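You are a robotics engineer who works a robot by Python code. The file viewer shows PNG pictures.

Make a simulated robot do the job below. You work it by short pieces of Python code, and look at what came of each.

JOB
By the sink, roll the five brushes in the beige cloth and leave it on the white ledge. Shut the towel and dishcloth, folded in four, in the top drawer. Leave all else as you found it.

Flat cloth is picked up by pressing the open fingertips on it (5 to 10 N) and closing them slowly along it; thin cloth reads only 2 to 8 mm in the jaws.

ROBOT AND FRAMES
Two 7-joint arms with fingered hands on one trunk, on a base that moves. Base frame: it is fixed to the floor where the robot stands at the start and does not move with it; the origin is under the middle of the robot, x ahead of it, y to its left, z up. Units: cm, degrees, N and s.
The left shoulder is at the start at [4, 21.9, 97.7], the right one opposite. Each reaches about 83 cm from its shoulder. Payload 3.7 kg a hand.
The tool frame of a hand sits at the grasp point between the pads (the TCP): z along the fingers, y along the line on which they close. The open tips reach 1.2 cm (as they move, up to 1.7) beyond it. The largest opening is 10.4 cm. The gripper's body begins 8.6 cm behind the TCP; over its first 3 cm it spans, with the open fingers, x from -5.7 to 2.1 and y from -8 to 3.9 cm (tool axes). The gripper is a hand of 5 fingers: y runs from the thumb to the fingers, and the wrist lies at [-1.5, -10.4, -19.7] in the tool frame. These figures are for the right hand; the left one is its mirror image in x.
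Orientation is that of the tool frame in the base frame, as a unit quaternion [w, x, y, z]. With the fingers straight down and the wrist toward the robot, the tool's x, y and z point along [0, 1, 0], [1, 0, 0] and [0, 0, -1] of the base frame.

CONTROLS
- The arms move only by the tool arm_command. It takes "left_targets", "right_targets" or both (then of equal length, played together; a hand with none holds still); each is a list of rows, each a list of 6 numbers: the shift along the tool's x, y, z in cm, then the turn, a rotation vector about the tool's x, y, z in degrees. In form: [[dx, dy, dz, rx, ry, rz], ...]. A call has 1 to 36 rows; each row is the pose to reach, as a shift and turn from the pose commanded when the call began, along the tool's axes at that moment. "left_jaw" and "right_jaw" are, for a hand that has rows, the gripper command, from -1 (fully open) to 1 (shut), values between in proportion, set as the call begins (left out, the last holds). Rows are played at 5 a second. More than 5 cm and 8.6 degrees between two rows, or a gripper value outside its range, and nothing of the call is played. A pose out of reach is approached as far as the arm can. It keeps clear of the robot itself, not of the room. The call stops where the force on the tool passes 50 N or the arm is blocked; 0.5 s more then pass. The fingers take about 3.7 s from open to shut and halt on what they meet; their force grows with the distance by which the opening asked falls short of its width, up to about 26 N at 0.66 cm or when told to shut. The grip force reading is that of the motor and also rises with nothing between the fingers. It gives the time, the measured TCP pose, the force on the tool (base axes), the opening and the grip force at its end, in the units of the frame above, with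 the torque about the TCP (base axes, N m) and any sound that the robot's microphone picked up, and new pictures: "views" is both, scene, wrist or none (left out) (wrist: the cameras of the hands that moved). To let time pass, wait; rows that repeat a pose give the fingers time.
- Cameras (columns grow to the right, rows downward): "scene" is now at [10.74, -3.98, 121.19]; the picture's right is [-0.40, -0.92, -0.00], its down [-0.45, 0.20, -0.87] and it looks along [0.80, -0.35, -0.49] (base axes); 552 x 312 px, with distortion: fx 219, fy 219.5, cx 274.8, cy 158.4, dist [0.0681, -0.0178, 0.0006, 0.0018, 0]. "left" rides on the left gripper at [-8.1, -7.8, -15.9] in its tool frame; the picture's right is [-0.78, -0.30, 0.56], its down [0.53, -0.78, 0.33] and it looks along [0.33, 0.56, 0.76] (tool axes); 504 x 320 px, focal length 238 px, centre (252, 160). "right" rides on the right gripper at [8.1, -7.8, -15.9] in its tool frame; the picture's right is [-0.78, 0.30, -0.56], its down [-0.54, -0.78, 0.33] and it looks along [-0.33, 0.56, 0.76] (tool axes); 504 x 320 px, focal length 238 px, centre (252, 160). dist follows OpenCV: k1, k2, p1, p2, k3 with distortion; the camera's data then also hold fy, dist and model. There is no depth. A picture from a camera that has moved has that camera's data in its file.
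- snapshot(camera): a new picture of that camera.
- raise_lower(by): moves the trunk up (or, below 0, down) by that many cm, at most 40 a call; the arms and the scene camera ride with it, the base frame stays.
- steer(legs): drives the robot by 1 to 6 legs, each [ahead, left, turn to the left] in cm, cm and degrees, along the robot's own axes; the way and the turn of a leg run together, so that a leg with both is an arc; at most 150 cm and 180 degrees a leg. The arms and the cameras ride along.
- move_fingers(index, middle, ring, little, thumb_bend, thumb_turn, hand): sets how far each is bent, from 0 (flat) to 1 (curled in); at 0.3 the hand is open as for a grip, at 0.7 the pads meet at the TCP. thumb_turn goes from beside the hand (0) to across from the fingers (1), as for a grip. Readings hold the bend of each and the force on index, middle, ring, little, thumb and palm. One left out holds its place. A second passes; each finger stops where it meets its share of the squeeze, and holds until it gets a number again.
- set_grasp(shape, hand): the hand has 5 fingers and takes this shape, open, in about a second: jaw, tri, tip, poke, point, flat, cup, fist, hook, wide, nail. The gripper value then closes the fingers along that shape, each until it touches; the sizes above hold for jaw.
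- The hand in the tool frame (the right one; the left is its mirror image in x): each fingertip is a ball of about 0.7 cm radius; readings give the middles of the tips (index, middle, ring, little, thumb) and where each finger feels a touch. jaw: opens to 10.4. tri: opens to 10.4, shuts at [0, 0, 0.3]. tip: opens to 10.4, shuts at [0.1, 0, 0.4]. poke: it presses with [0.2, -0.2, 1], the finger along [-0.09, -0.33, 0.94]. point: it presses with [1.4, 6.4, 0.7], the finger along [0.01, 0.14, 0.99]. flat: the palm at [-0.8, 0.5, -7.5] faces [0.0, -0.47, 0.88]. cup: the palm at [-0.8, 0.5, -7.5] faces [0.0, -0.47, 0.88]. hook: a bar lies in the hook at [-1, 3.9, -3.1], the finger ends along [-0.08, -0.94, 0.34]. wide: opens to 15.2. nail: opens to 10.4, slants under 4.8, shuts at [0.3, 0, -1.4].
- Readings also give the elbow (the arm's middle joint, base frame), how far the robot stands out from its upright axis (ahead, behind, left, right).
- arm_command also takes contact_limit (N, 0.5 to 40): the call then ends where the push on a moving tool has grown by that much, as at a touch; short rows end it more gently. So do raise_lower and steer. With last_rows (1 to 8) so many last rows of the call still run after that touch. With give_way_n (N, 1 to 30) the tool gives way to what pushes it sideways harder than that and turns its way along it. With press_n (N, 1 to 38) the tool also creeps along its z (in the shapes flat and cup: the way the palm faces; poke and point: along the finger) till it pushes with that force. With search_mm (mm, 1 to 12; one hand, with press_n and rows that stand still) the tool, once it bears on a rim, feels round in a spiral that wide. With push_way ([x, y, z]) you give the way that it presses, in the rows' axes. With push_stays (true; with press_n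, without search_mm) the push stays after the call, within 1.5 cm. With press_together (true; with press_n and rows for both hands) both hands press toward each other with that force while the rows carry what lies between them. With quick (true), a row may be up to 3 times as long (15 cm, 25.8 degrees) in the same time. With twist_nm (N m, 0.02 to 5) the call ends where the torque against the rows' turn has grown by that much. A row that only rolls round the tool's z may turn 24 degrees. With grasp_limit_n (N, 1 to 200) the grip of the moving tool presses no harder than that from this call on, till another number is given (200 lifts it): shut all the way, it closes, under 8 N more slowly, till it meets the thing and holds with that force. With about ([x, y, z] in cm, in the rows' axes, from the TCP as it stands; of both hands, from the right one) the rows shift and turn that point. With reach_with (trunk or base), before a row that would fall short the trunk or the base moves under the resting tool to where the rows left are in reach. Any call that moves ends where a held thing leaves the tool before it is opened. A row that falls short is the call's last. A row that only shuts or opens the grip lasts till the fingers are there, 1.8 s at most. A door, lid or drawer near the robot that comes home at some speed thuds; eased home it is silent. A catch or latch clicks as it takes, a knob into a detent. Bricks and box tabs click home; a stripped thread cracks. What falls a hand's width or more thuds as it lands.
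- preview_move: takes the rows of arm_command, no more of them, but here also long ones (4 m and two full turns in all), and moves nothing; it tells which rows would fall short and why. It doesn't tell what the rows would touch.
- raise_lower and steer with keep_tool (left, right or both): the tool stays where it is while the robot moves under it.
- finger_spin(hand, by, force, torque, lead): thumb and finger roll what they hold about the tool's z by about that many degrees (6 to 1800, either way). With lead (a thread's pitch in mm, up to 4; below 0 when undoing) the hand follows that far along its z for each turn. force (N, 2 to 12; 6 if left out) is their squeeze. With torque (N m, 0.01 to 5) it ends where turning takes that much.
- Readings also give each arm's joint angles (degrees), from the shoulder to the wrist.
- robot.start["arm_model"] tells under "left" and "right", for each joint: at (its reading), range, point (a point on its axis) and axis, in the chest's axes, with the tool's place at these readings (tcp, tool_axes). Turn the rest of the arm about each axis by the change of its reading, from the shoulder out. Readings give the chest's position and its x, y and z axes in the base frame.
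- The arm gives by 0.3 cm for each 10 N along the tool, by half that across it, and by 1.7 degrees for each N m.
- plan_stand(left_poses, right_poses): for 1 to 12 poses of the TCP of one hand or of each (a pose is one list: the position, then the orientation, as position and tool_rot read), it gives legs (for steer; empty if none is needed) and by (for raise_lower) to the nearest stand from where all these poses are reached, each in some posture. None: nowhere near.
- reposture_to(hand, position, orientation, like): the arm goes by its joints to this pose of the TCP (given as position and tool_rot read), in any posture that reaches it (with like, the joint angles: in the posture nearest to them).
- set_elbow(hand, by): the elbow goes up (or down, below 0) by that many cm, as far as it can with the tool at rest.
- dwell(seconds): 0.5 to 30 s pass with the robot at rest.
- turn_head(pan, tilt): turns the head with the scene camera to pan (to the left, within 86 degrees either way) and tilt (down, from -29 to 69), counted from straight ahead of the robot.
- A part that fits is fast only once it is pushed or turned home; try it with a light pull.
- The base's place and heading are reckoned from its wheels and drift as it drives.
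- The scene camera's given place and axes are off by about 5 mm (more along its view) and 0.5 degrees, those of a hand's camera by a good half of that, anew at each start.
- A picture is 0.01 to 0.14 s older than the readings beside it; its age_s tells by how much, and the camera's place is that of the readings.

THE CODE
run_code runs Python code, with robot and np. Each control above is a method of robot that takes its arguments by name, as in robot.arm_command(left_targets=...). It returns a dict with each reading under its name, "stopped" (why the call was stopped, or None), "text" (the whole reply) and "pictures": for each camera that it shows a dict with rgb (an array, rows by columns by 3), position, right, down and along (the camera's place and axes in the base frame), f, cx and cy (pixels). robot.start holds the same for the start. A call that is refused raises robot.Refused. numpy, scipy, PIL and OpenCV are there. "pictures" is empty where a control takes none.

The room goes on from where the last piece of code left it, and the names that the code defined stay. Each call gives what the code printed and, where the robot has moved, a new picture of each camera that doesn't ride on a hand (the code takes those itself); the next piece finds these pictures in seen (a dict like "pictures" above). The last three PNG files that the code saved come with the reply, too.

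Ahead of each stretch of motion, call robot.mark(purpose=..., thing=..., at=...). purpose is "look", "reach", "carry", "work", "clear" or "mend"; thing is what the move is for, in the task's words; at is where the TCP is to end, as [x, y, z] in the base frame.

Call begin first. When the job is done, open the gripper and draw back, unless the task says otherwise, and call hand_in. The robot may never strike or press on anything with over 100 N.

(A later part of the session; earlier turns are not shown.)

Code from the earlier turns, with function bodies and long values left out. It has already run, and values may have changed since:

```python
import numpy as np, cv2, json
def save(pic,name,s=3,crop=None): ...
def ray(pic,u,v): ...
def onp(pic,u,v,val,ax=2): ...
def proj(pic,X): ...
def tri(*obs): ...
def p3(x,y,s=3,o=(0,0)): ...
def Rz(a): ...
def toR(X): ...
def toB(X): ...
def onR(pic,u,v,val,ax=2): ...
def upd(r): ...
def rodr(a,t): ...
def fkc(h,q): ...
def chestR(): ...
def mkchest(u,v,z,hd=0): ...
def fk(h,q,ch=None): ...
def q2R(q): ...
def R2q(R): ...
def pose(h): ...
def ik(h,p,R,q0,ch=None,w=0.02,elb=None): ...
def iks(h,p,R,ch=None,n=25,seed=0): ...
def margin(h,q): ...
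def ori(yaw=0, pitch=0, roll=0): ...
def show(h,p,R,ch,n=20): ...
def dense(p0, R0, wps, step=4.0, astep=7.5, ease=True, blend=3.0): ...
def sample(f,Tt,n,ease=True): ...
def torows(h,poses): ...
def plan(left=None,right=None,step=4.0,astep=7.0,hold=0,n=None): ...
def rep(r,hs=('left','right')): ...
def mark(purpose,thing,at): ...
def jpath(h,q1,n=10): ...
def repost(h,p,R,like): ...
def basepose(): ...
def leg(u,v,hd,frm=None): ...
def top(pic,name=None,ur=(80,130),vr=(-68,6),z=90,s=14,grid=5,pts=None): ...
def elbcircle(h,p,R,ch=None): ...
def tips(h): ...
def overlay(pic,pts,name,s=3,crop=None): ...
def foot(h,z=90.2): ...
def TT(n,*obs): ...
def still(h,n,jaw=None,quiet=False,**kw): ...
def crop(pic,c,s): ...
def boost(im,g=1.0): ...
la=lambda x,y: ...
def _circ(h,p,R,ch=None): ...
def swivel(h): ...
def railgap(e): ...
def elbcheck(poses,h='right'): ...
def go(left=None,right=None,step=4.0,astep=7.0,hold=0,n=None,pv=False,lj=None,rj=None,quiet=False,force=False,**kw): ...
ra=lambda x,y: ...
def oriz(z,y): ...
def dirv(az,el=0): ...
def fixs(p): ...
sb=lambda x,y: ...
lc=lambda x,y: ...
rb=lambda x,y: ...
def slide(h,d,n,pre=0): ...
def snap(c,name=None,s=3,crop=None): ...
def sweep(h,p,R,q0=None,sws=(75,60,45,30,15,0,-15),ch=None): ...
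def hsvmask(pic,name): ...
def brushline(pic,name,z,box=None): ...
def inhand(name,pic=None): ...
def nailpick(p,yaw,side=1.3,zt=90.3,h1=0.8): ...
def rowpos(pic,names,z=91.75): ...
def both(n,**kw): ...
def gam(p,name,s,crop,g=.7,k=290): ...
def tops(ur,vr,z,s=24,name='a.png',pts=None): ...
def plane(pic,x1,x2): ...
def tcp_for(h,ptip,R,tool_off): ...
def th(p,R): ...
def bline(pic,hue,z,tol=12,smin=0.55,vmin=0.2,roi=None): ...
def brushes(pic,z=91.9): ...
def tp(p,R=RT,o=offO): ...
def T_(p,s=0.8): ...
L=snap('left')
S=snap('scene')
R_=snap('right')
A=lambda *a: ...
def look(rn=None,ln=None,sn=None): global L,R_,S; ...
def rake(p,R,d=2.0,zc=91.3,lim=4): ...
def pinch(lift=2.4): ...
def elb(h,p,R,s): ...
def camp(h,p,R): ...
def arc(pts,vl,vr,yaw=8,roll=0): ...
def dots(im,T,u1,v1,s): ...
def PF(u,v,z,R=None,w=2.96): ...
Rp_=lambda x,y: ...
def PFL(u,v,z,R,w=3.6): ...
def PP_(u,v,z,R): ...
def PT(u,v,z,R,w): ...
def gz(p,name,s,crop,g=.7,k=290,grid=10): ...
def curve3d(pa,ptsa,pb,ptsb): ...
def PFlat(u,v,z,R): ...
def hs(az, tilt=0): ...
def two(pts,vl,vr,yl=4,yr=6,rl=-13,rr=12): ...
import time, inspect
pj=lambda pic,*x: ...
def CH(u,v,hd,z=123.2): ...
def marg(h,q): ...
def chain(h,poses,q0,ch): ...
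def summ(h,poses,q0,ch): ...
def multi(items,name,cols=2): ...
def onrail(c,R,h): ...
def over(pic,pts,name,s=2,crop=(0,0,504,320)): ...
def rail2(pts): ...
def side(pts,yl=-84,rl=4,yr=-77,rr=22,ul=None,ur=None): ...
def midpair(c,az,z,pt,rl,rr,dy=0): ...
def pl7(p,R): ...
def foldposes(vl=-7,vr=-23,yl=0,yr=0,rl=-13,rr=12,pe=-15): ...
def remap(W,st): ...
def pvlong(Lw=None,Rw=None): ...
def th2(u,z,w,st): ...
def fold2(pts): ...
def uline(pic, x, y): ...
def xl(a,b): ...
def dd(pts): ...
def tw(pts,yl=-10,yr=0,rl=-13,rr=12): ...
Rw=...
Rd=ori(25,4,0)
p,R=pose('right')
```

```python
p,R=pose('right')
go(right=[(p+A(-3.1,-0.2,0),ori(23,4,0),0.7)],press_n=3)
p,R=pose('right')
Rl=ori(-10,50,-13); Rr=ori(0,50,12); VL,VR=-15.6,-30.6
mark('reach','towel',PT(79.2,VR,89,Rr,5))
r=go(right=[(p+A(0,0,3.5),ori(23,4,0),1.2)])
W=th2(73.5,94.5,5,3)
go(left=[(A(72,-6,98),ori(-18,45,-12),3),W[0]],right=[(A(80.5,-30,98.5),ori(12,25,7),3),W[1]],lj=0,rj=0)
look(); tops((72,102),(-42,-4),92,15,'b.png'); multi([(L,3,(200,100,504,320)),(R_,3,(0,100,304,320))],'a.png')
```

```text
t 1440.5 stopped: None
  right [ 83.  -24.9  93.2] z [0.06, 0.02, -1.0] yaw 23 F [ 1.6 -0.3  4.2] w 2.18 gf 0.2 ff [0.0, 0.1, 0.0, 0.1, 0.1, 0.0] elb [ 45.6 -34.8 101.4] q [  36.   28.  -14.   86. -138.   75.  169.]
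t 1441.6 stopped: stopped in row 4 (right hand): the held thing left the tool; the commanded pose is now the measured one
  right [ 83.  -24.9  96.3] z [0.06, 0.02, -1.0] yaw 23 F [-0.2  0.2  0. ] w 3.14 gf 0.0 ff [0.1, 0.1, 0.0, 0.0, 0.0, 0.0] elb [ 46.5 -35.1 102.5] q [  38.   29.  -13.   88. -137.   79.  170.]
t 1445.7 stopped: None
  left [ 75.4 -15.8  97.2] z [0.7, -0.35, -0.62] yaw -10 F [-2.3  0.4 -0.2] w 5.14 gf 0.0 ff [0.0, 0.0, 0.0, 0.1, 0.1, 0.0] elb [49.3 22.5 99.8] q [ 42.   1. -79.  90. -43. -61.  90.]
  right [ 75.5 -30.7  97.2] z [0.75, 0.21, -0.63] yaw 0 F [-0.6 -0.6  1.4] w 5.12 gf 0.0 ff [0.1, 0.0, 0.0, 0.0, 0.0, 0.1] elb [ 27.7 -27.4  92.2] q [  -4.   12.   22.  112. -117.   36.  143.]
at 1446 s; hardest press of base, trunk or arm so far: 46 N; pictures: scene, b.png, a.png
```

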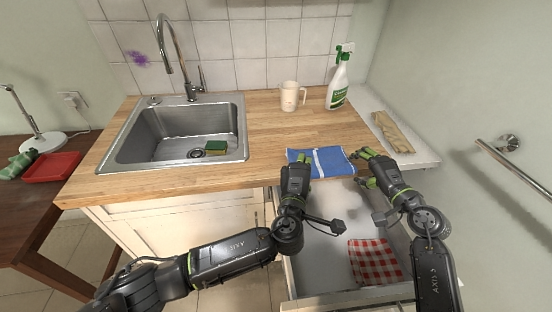

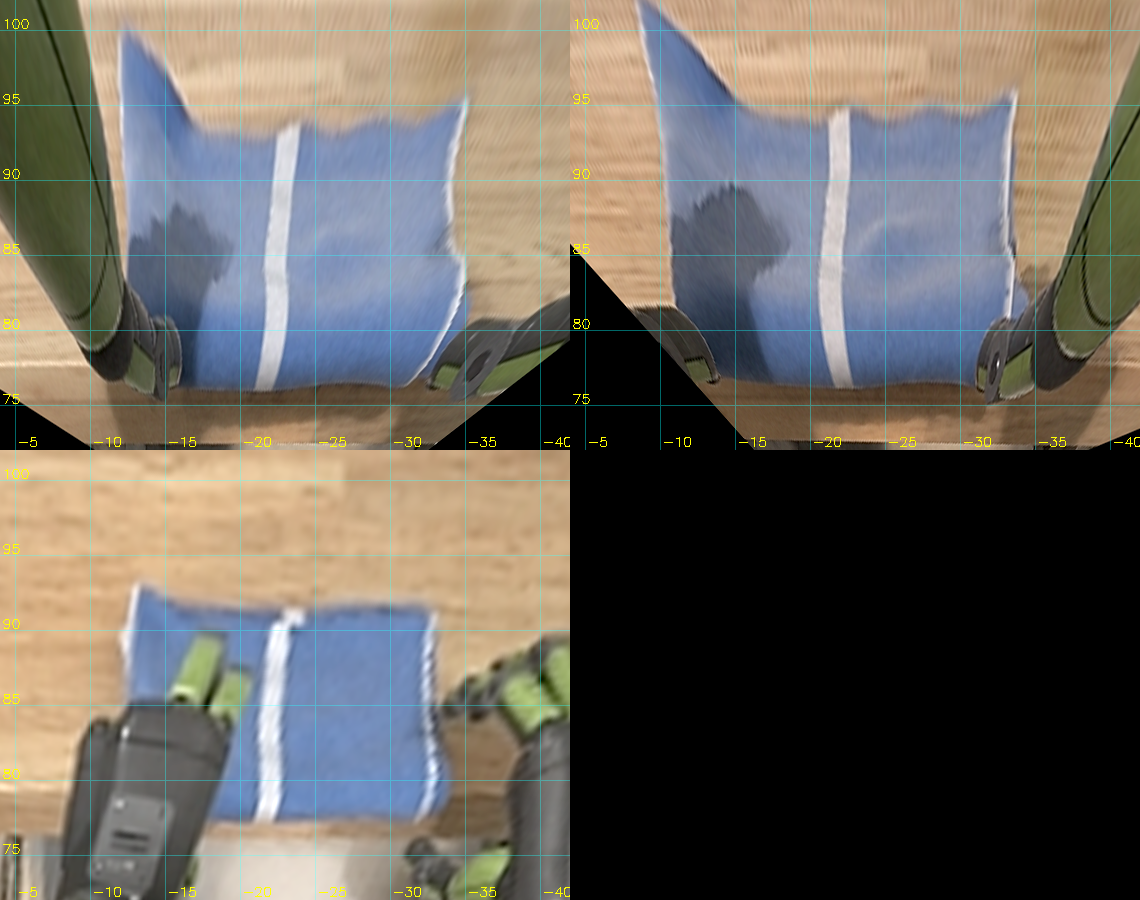

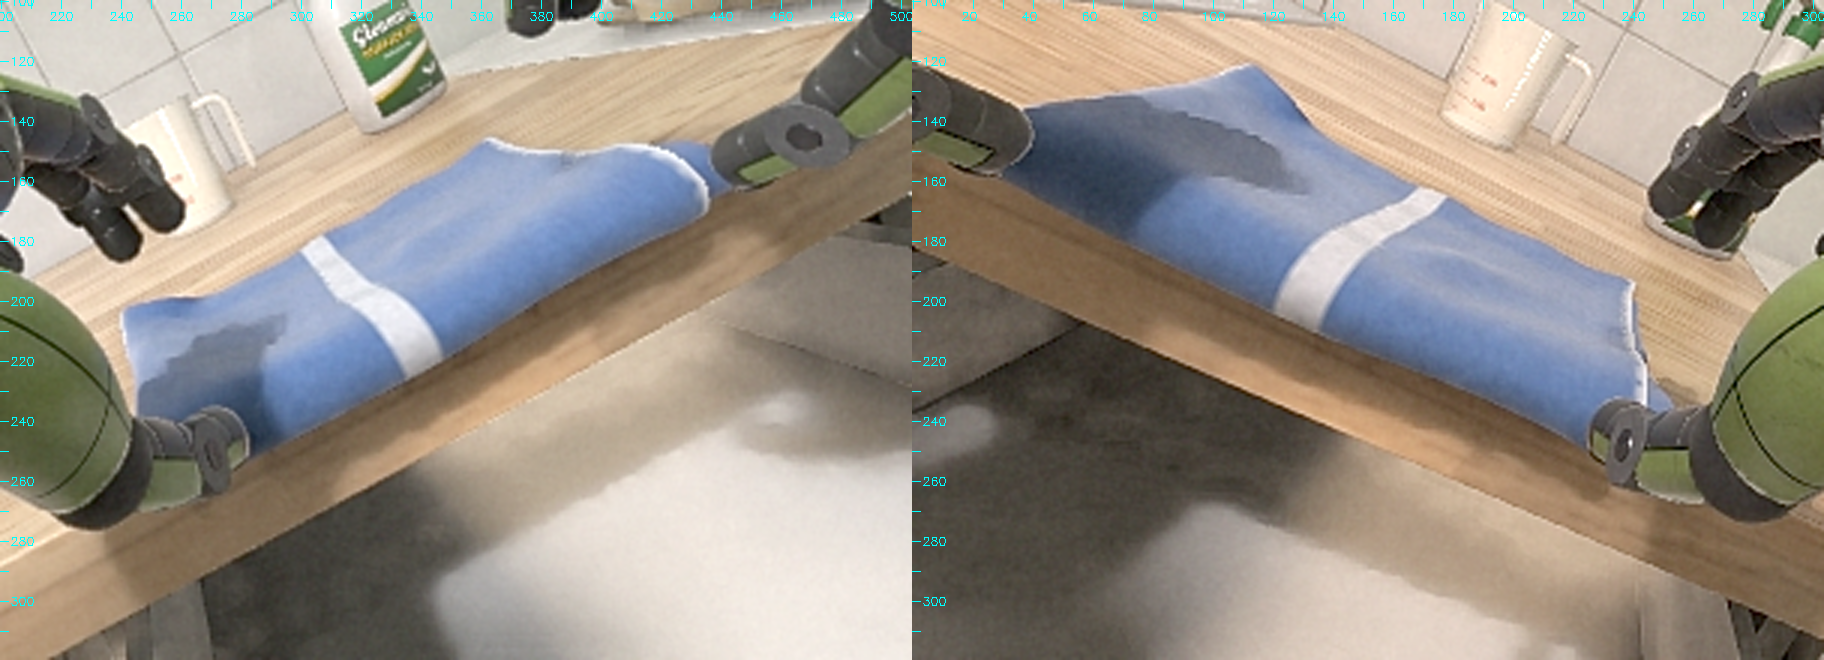

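```python
VL,VR=-15.1,-30.0
W=[th2(74.0,91,6.3,1.5),th2(75.5,89.1,6.3,1.2),th2(79.1,89.1,6.3,1.0)]
go(left=[w[0] for w in W],right=[w[1] for w in W],lj=-0.22,rj=-0.22,contact_limit=4.5)
print(np.round(tips('left'),1)[[0,1,4]],np.round(tips('right'),1)[[0,1,4]])
look(); multi([(L,3,(200,100,504,320)),(R_,3,(0,100,304,320))],'a.png')
```

```text
t 1449.9 stopped: None
  left [ 81.4 -15.4  92.3] z [0.7, -0.35, -0.63] yaw -10 F [-2.2  0.1 -0.4] w 6.28 gf 0.0 ff [0.0, 0.0, 0.0, 0.1, 0.1, 0.0] elb [ 49.9  20.9 100.6] q [ 44.  -2. -78.  71. -49. -49. 103.]
  right [ 81.4 -30.   92.3] z [0.75, 0.21, -0.62] yaw 0 F [-0.7 -0.7  1.6] w 6.22 gf 0.1 ff [0.0, 0.0, 0.0, 0.1, 0.0, 0.0] elb [ 32.1 -27.2  92.5] q [   5.   12.   17.   94. -107.   29.  127.]
[[ 83.9 -16.8  95.2]
 [ 84.5 -15.2  94.9]
 [ 79.1 -15.1  89. ]] [[ 84.2 -29.1  95.2]
 [ 84.3 -30.8  95. ]
 [ 79.1 -29.9  89.1]]
at 1450 s; hardest press of base, trunk or arm so far: 46 N; pictures: scene, a.png
```

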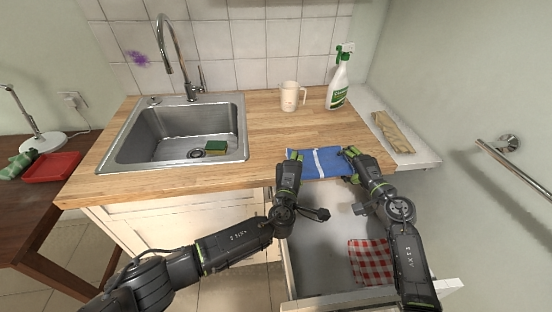

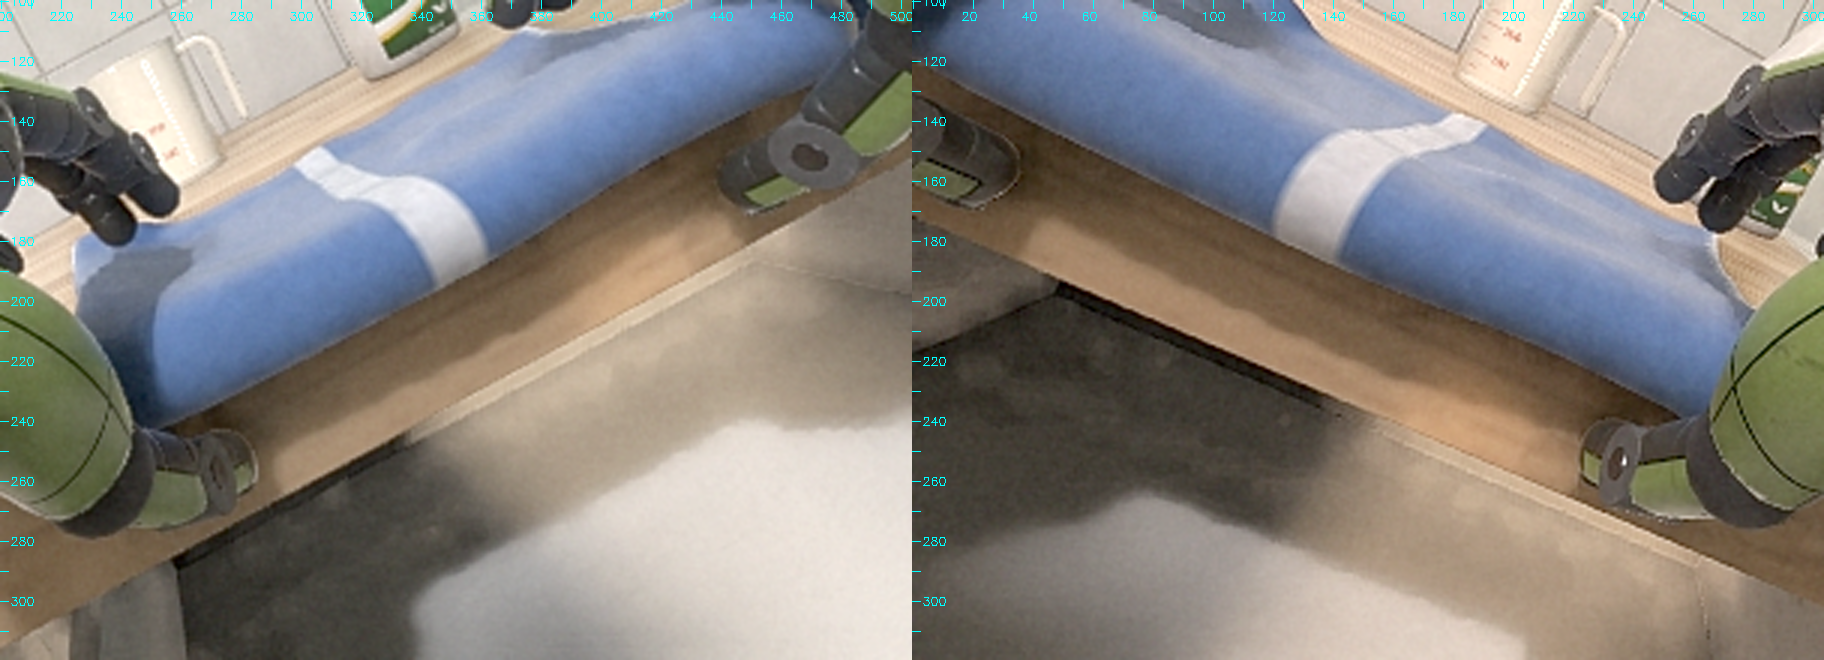

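```python
mark('work','towel',A(80.4,-30,93.5))
W=[th2(79.25,90.2,6.3,0.6),th2(79.3,91.1,6.3,0.5)]
go(left=[w[0] for w in W],right=[w[1] for w in W],contact_limit=4.5)
pl_,_=pose('left'); pr_,_=pose('right')
go(left=[(pl_+A(-0.9,0.15,-0.6),Rl,0.11)],right=[(pr_+A(-0.9,0,-0.6),Rr,0.11)],lj=1,rj=1,hold=4,grasp_limit_n=11)
print(np.round(tips('left'),1)[[0,1,4]],np.round(tips('right'),1)[[0,1,4]])
look(); multi([(L,3,(200,100,504,320)),(R_,3,(0,100,304,320))],'a.png'); top(S,'b.png',(70,98),(-42,-4),92,22,5)
```

```text
t 1451.6 stopped: None
  left [ 81.6 -15.5  94.2] z [0.7, -0.35, -0.63] yaw -10 F [-1.9  0.2 -0.5] w 6.28 gf 0.1 ff [0.0, 0.0, 0.0, 0.0, 0.0, 0.0] elb [ 50.4  21.2 101. ] q [ 45.  -1. -77.  74. -46. -50.  99.]
  right [ 81.7 -30.1  94.3] z [0.75, 0.21, -0.63] yaw 0 F [-0.8 -0.8  1.8] w 6.22 gf 0.1 ff [0.1, 0.1, 0.0, 0.0, 0.0, 0.0] elb [ 32.7 -27.2  92.6] q [   6.   12.   17.   97. -113.   31.  134.]
t 1457.7 stopped: None
  left [ 80.7 -15.3  93.7] z [0.69, -0.35, -0.63] yaw -10 F [-2.4 -0.2  0.3] w 0.2 gf 5.0 ff [0.1, 0.0, 0.0, 0.1, 0.1, 0.1] elb [ 49.9  21.4 100.5] q [ 43.  -1. -77.  75. -47. -50.  99.]
  right [ 80.7 -30.1  93.6] z [0.75, 0.21, -0.63] yaw 0 F [-0.5 -0.4  2. ] w 0.24 gf 4.9 ff [0.1, 0.0, 0.0, 0.1, 0.0, 0.0] elb [ 31.7 -27.1  92.5] q [   4.   12.   18.   98. -111.   30.  132.]
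[[ 80.4 -16.1  93.3]
 [ 81.2 -14.6  93.2]
 [ 79.3 -15.3  91.6]] [[ 80.7 -29.2  93.4]
 [ 81.  -30.7  93.2]
 [ 79.4 -29.9  91.7]]
at 1458 s; hardest press of base, trunk or arm so far: 46 N; pictures: scene, a.png, b.png
```

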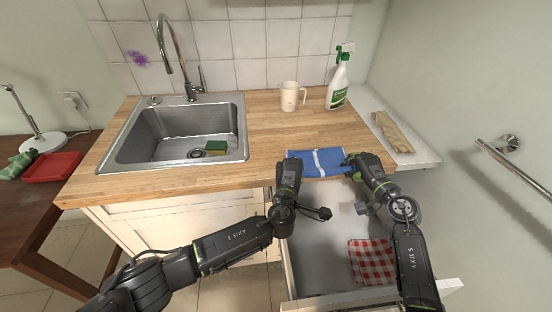

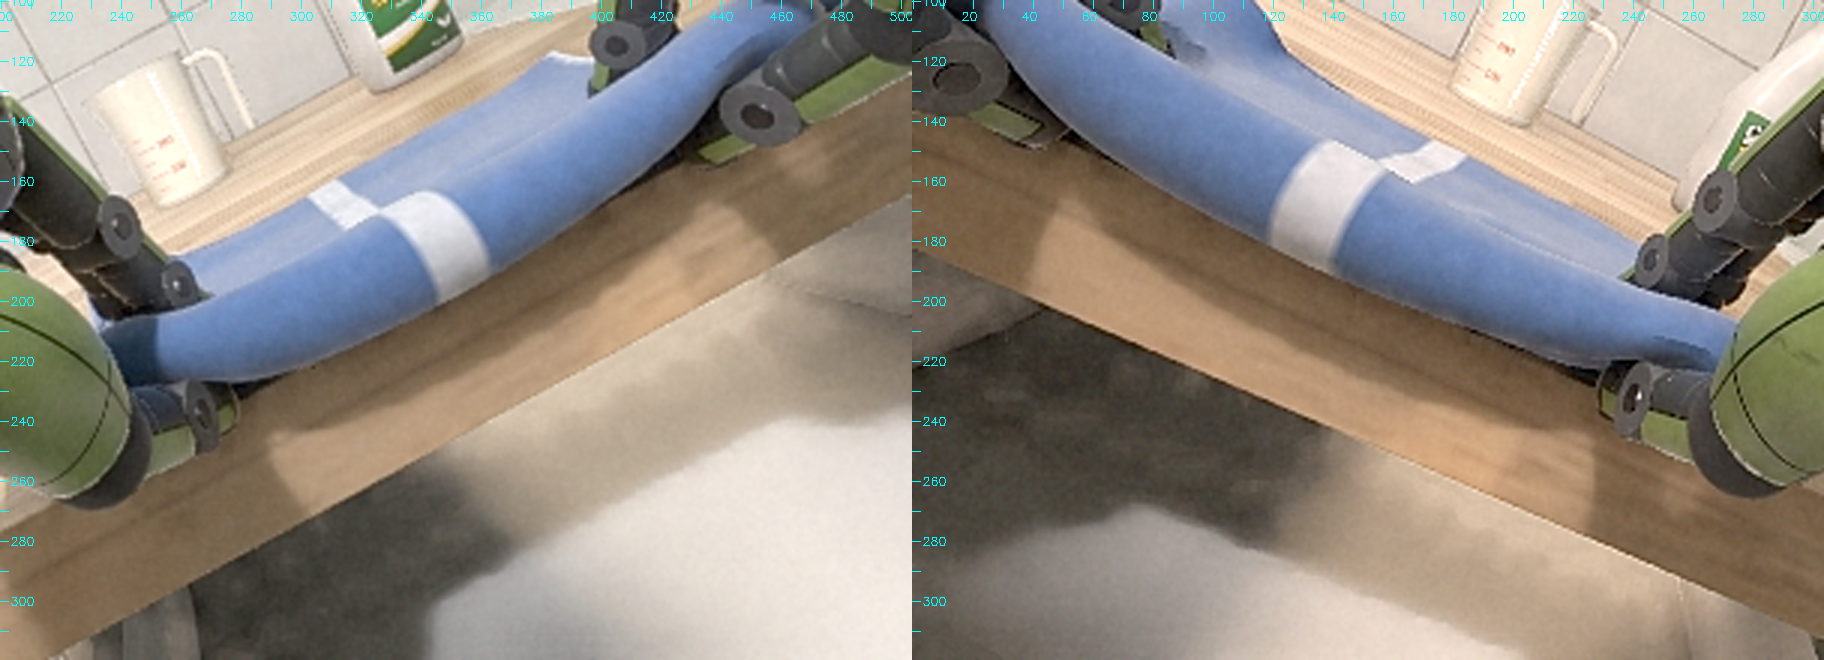

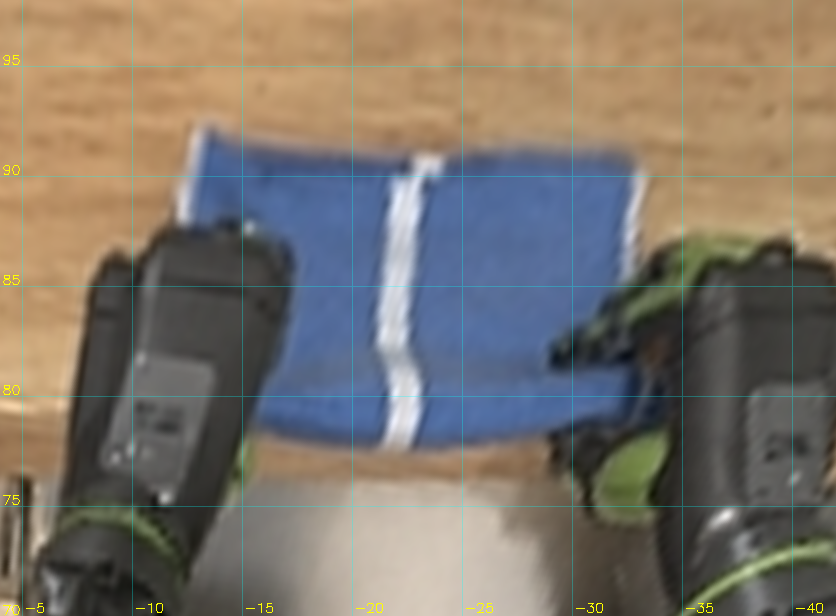

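```python
mark('carry','towel',A(67.5,-31,78.3))
def tw2(pts):
    Lw=[];Rw=[]
    for u,z,pt,dv,st in pts:
        a=ori(-10,pt,-13); b=ori(0,pt,12)
        Lw.append((PP_(u,-15.4+dv,z,a),a,st)); Rw.append((PP_(u,-30.1+dv,z,b),b,st))
    return Lw,Rw
Lw,Rw=tw2([(79.2,95,49,0,0.8),(77,98,46,-0.2,1.0)])
go(left=Lw,right=Rw,lj=1,rj=1)
look(); multi([(L,3,(200,100,504,320)),(R_,3,(0,100,304,320))],'a.png'); gz(S,'b.png',6,(250,120,420,260),grid=20)
```

```text
t 1459.9 stopped: None
  left [ 76.7 -15.5  98.2] z [0.65, -0.35, -0.67] yaw -10 F [-2.2 -0.  -0.8] w 0.2 gf 5.0 ff [0.1, 0.0, 0.0, 0.0, 0.1, 0.0] elb [ 50.4  22.6 100.8] q [ 44.   2. -76.  90. -35. -60.  86.]
  right [ 76.7 -30.4  98.3] z [0.7, 0.22, -0.68] yaw 0 F [-0.7  0.4  0.7] w 0.24 gf 5.1 ff [0.0, 0.0, 0.0, 0.0, 0.0, 0.1] elb [ 30.1 -27.4  92.4] q [   1.   12.   22.  112. -125.   43.  151.]
at 1460 s; hardest press of base, trunk or arm so far: 46 N; pictures: scene, a.png, b.png
```

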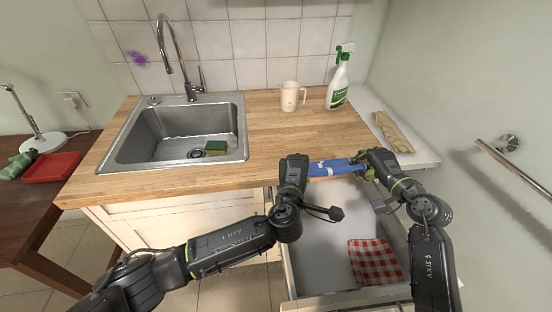

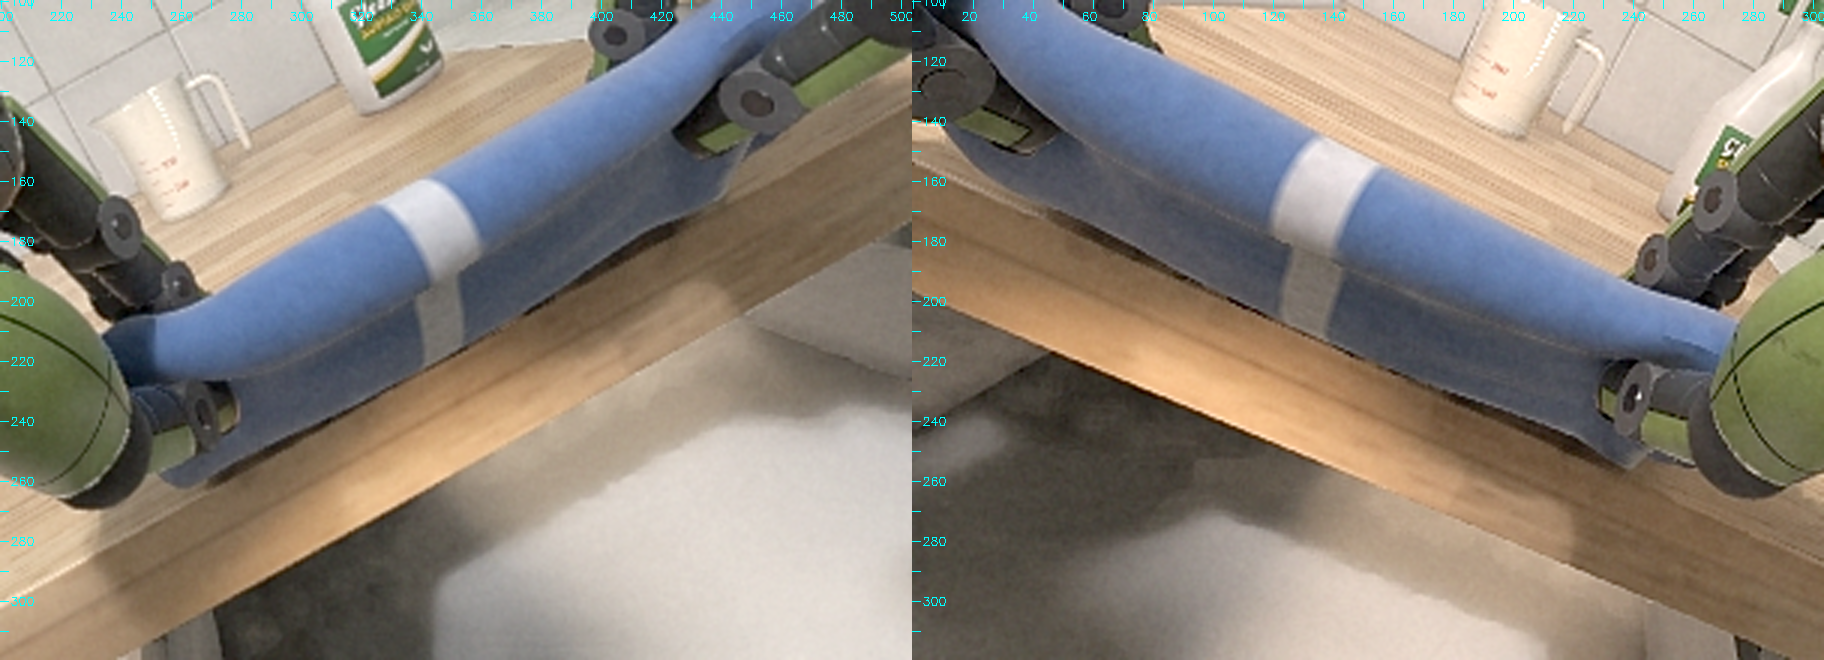

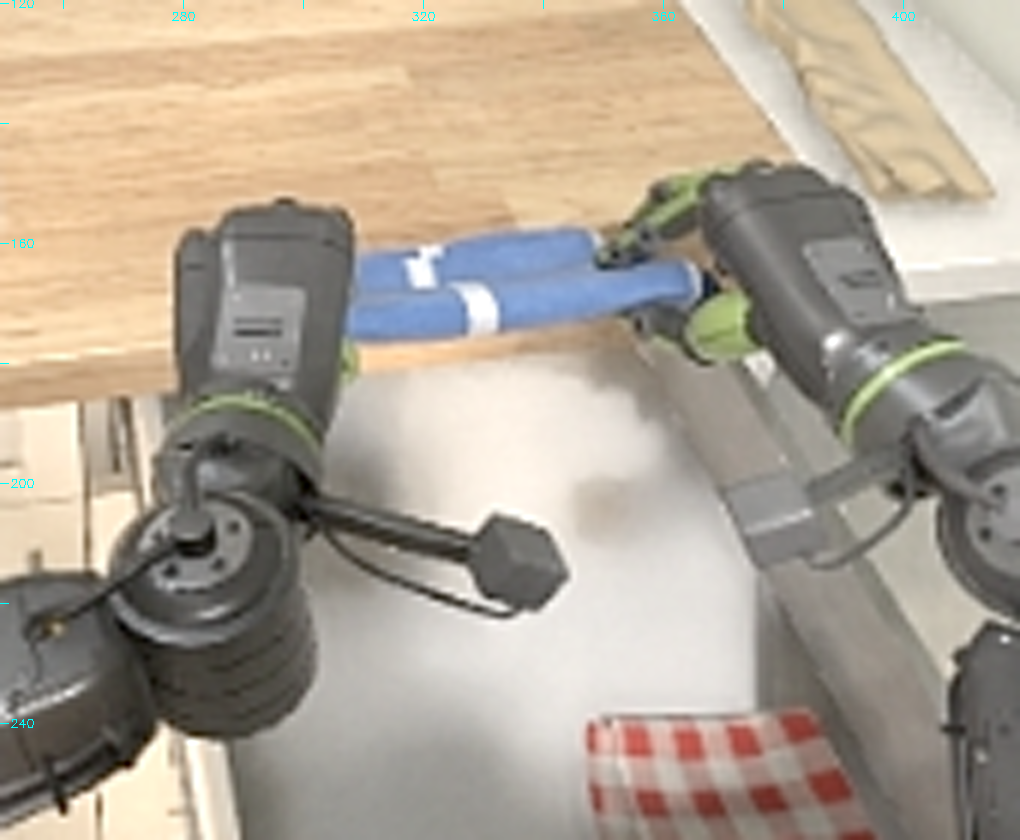

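```python
Lw,Rw=tw2([(74,99,45,-0.4,1.0),(71.5,98,44,-0.6,1.0),(72.5,94,43,-0.7,1.3),(76,90.5,42,-0.7,1.3)])
L2,R2=tw2([(75.8,88,39,-0.7,1),(73,84,30,-0.7,1),(70,80.5,20,-0.7,1),(67.3,78.3,12,-0.7,1),(66,86,12,-0.7,1)])
print(pvlong(Lw+L2,Rw+R2).split('\n')[0])
go(left=Lw,right=Rw,hold=1)
look(); multi([(L,3,(200,100,504,320)),(R_,3,(0,100,304,320))],'a.png'); gz(S,'b.png',6,(250,140,420,290),grid=20)
```

```text
every row is in reach
t 1463.2 stopped: None
  left [ 75.7 -15.9  90.8] z [0.6, -0.33, -0.73] yaw -10 F [-2.2 -0.7 -0.8] w 0.2 gf 4.9 ff [0.1, 0.1, 0.0, 0.0, 0.0, 0.0] elb [48.6 21.7 99.1] q [ 40.  -0. -79.  82. -38. -57.  92.]
  right [ 75.8 -30.8  90.8] z [0.65, 0.21, -0.73] yaw 0 F [-0.6  0.5  1.2] w 0.24 gf 5.2 ff [0.1, 0.0, 0.0, 0.0, 0.0, 0.0] elb [ 27.8 -27.3  92.2] q [  -3.   12.   21.  105. -120.   37.  142.]
at 1464 s; hardest press of base, trunk or arm so far: 46 N; pictures: scene, a.png, b.png
```

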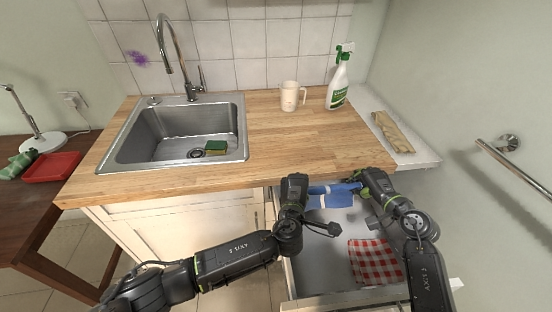

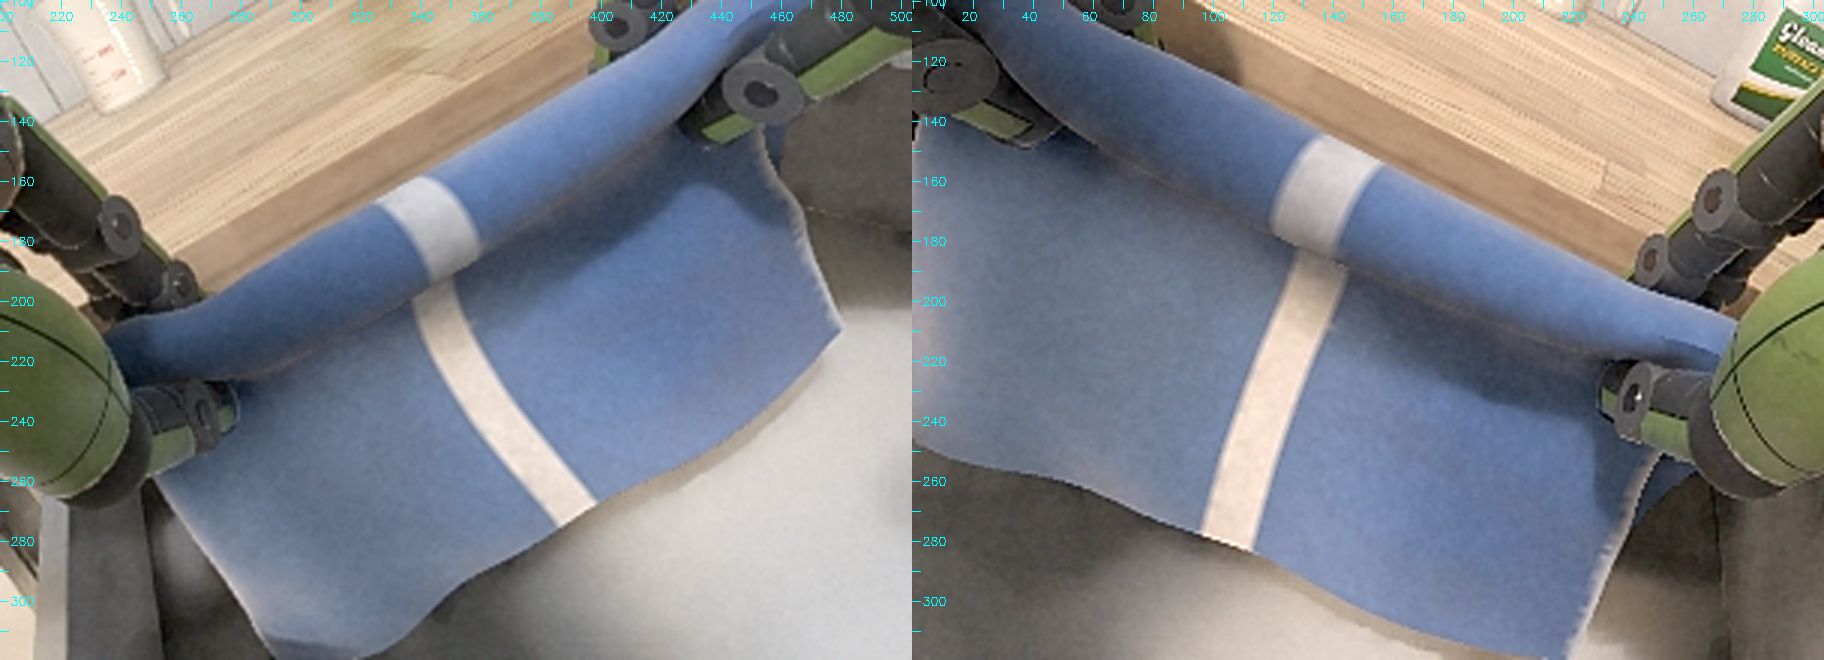

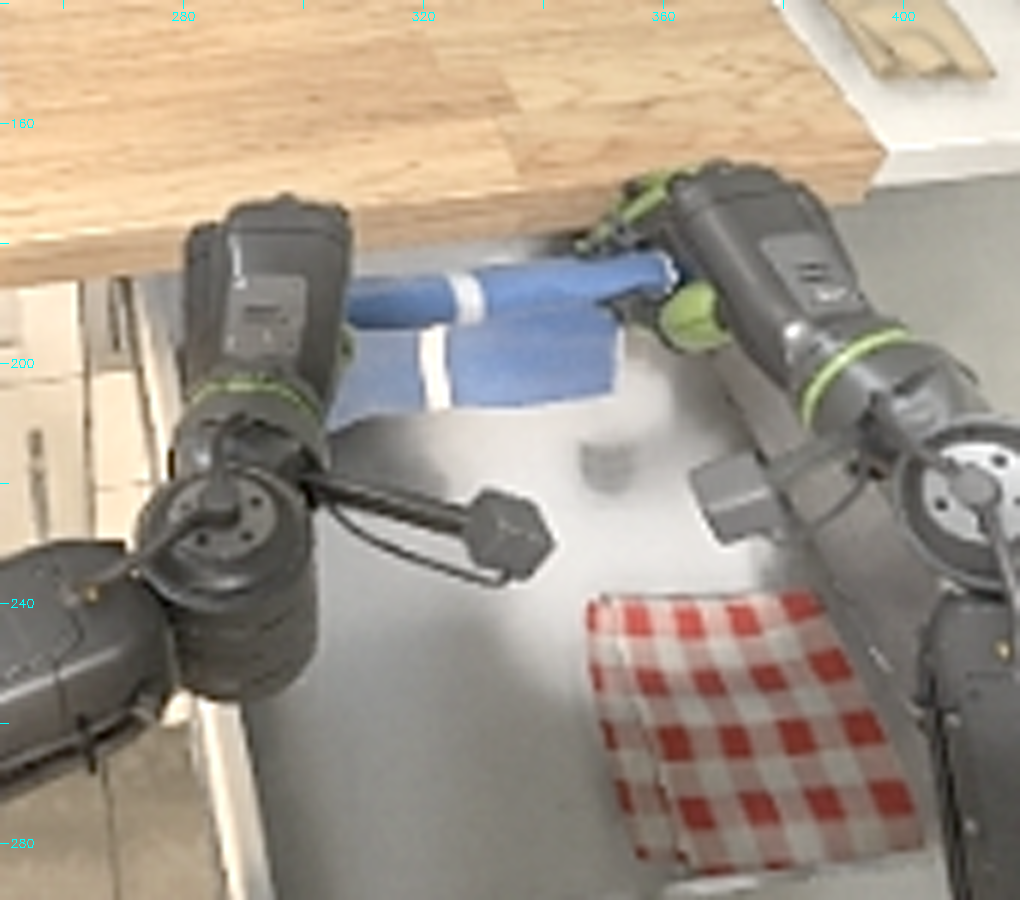

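```python
TT('stripe end',(L,393,271),(R_,106,280),(S,322,207.7))
TT('right corner',(L,480,209),(S,351.3,204.7))
gz(L,'a.png',6,(220,220,400,320)); 
c=curve3d if 'curve3d' in globals() else None
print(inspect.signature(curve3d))
TT('edge a',(L,352,295),(R_,52,261)); TT('edge b',(L,322,318),(R_,8,251))
```

```text
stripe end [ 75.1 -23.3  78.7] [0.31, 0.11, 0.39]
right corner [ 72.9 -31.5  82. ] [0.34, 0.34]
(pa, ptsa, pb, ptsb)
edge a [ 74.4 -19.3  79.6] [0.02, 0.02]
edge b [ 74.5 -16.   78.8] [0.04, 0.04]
at 1464 s; hardest press of base, trunk or arm so far: 46 N; pictures: a.png
```

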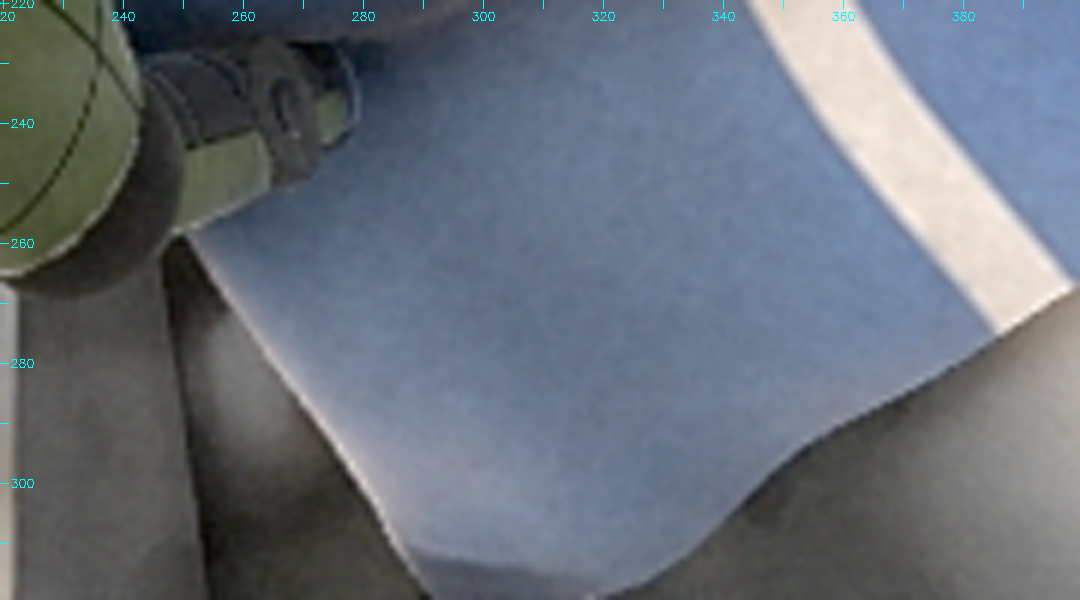

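```python
Lw,Rw=tw2([(70,90.3,36,-0.7,1.5),(66,89.3,30,-0.7,1.0)])
L2,R2=tw2([(66.6,87.7,28,-0.7,0.7),(69.5,86,25,-0.7,0.9),(73,82.5,21,-0.7,1),(75.3,79.6,18,-0.7,0.8),(76,78.5,18,-0.7,0.8),(75.5,84,28,-0.7,1),(70,95,35,-0.7,1)])
print(pvlong(Lw+L2,Rw+R2).split('\n')[0])
go(left=Lw,right=Rw,hold=1)
look(); multi([(L,3,(200,100,504,320)),(R_,3,(0,100,304,320))],'a.png'); gz(S,'b.png',6,(250,160,420,310),grid=20)
```

```text
every row is in reach
t 1467.8 stopped: None
  left [ 65.9 -16.   89.6] z [0.44, -0.3, -0.84] yaw -10 F [-1.9 -0.7 -0.4] w 0.2 gf 5.0 ff [0.0, 0.1, 0.0, 0.1, 0.1, 0.0] elb [45.8 22.1 97. ] q [ 34.   1. -81.  98. -29. -72.  82.]
  right [ 65.8 -30.9  89.6] z [0.49, 0.2, -0.85] yaw 0 F [-0.3  0.5  0.6] w 0.24 gf 5.7 ff [0.0, 0.0, 0.0, 0.0, 0.0, 0.0] elb [ 20.6 -26.9  93. ] q [ -16.   11.   27.  121. -127.   50.  155.]
at 1468 s; hardest press of base, trunk or arm so far: 46 N; pictures: scene, a.png, b.png
```

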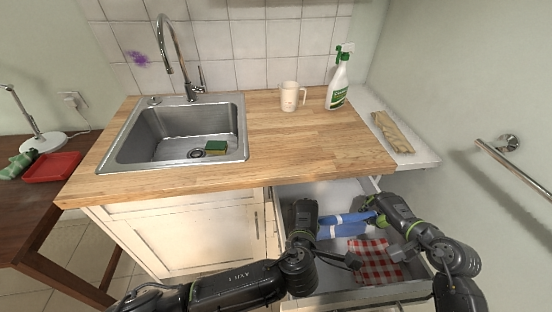

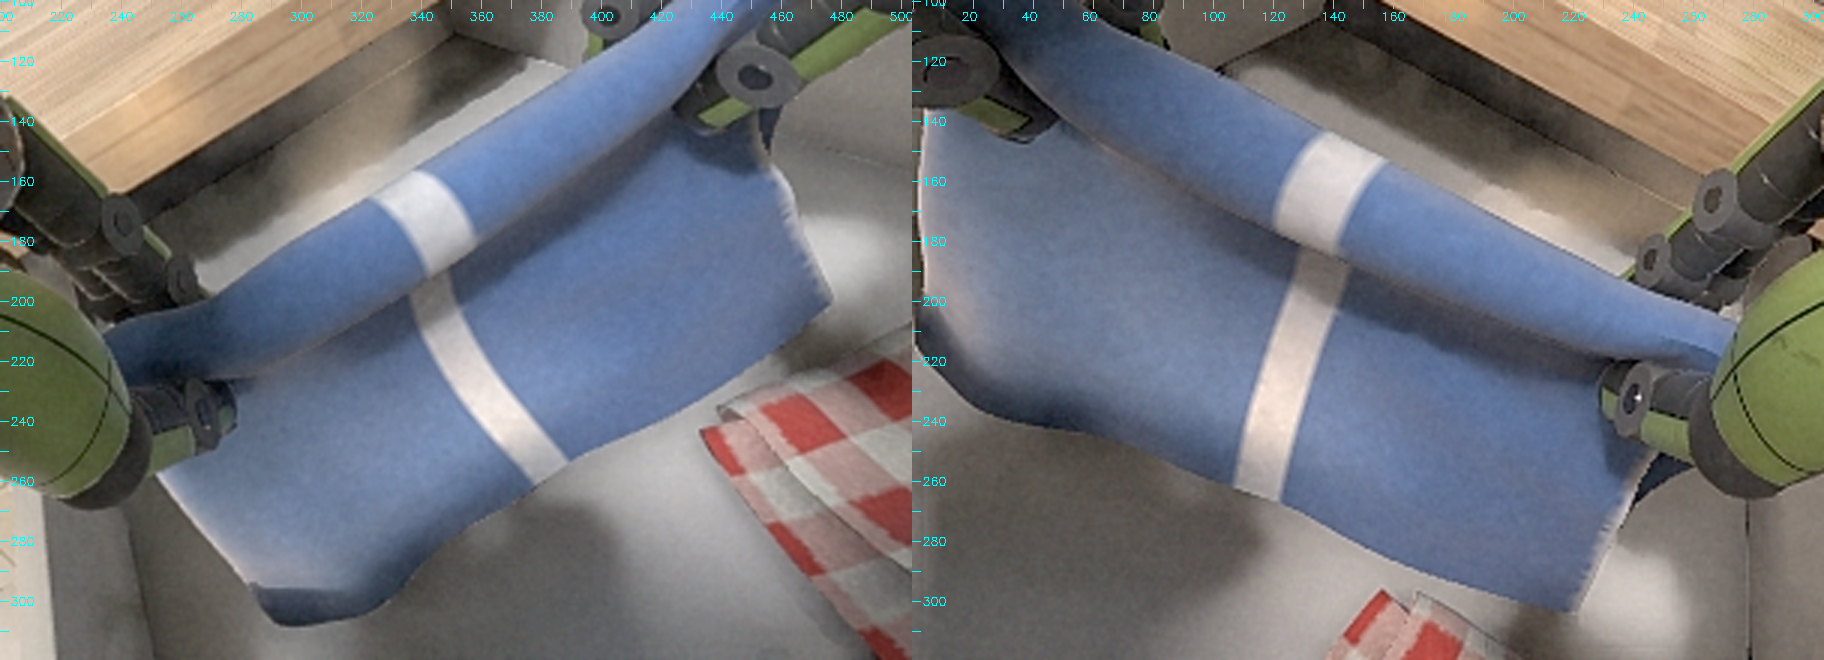

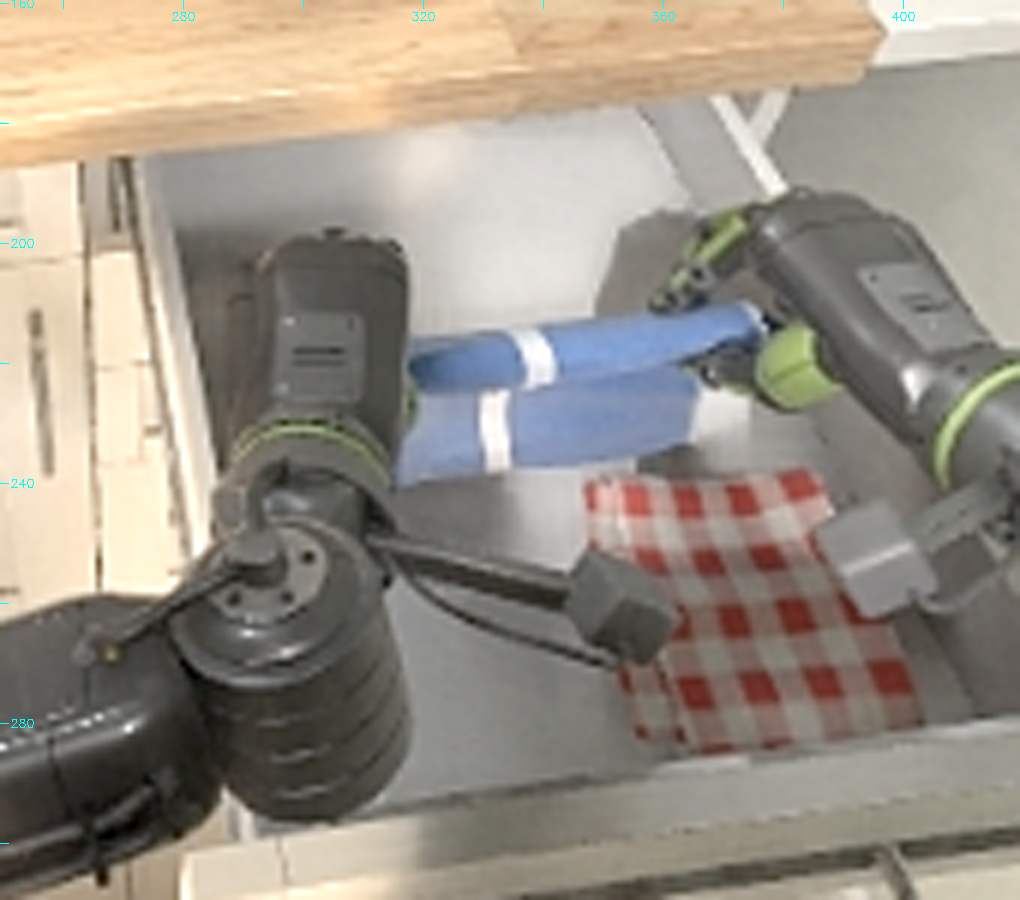

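```python
TT('stripe end',(L,383,257),(R_,114.5,264.5),(S,332.3,237.5)); TT('right corner',(L,477,199.5),(R_,221,303),(S,364,232))
Lw,Rw=tw2([(66.3,87.6,28,-0.7,0.7),(69,86,25,-0.7,0.8),(72.3,82.8,21,-0.7,1)])
go(left=Lw,right=Rw)
look(); multi([(L,3,(200,100,504,320)),(R_,3,(0,100,304,320))],'a.png'); gz(S,'b.png',6,(250,160,420,310),grid=20)
```

```text
stripe end [ 64.5 -23.4  77.4] [0.19, 0.06, 0.15]
right corner [ 64.9 -34.3  77.3] [0.34, 0.06, 0.37]
t 1471.3 stopped: None
  left [ 72.2 -16.1  83.1] z [0.31, -0.28, -0.91] yaw -10 F [-1.8 -0.7  0.1] w 0.2 gf 5.1 ff [0.1, 0.1, 0.0, 0.1, 0.0, 0.1] elb [48.3 20.8 99. ] q [ 40.  -2. -79.  79. -16. -59.  84.]
  right [ 72.2 -30.9  83.1] z [0.35, 0.21, -0.91] yaw 0 F [-0.6  0.5  0. ] w 0.28 gf 4.5 ff [0.1, 0.0, 0.0, 0.0, 0.0, 0.0] elb [ 28.  -27.4  92.2] q [  -3.   12.   20.  102. -136.   52.  157.]
at 1471 s; hardest press of base, trunk or arm so far: 46 N; pictures: scene, a.png, b.png
```

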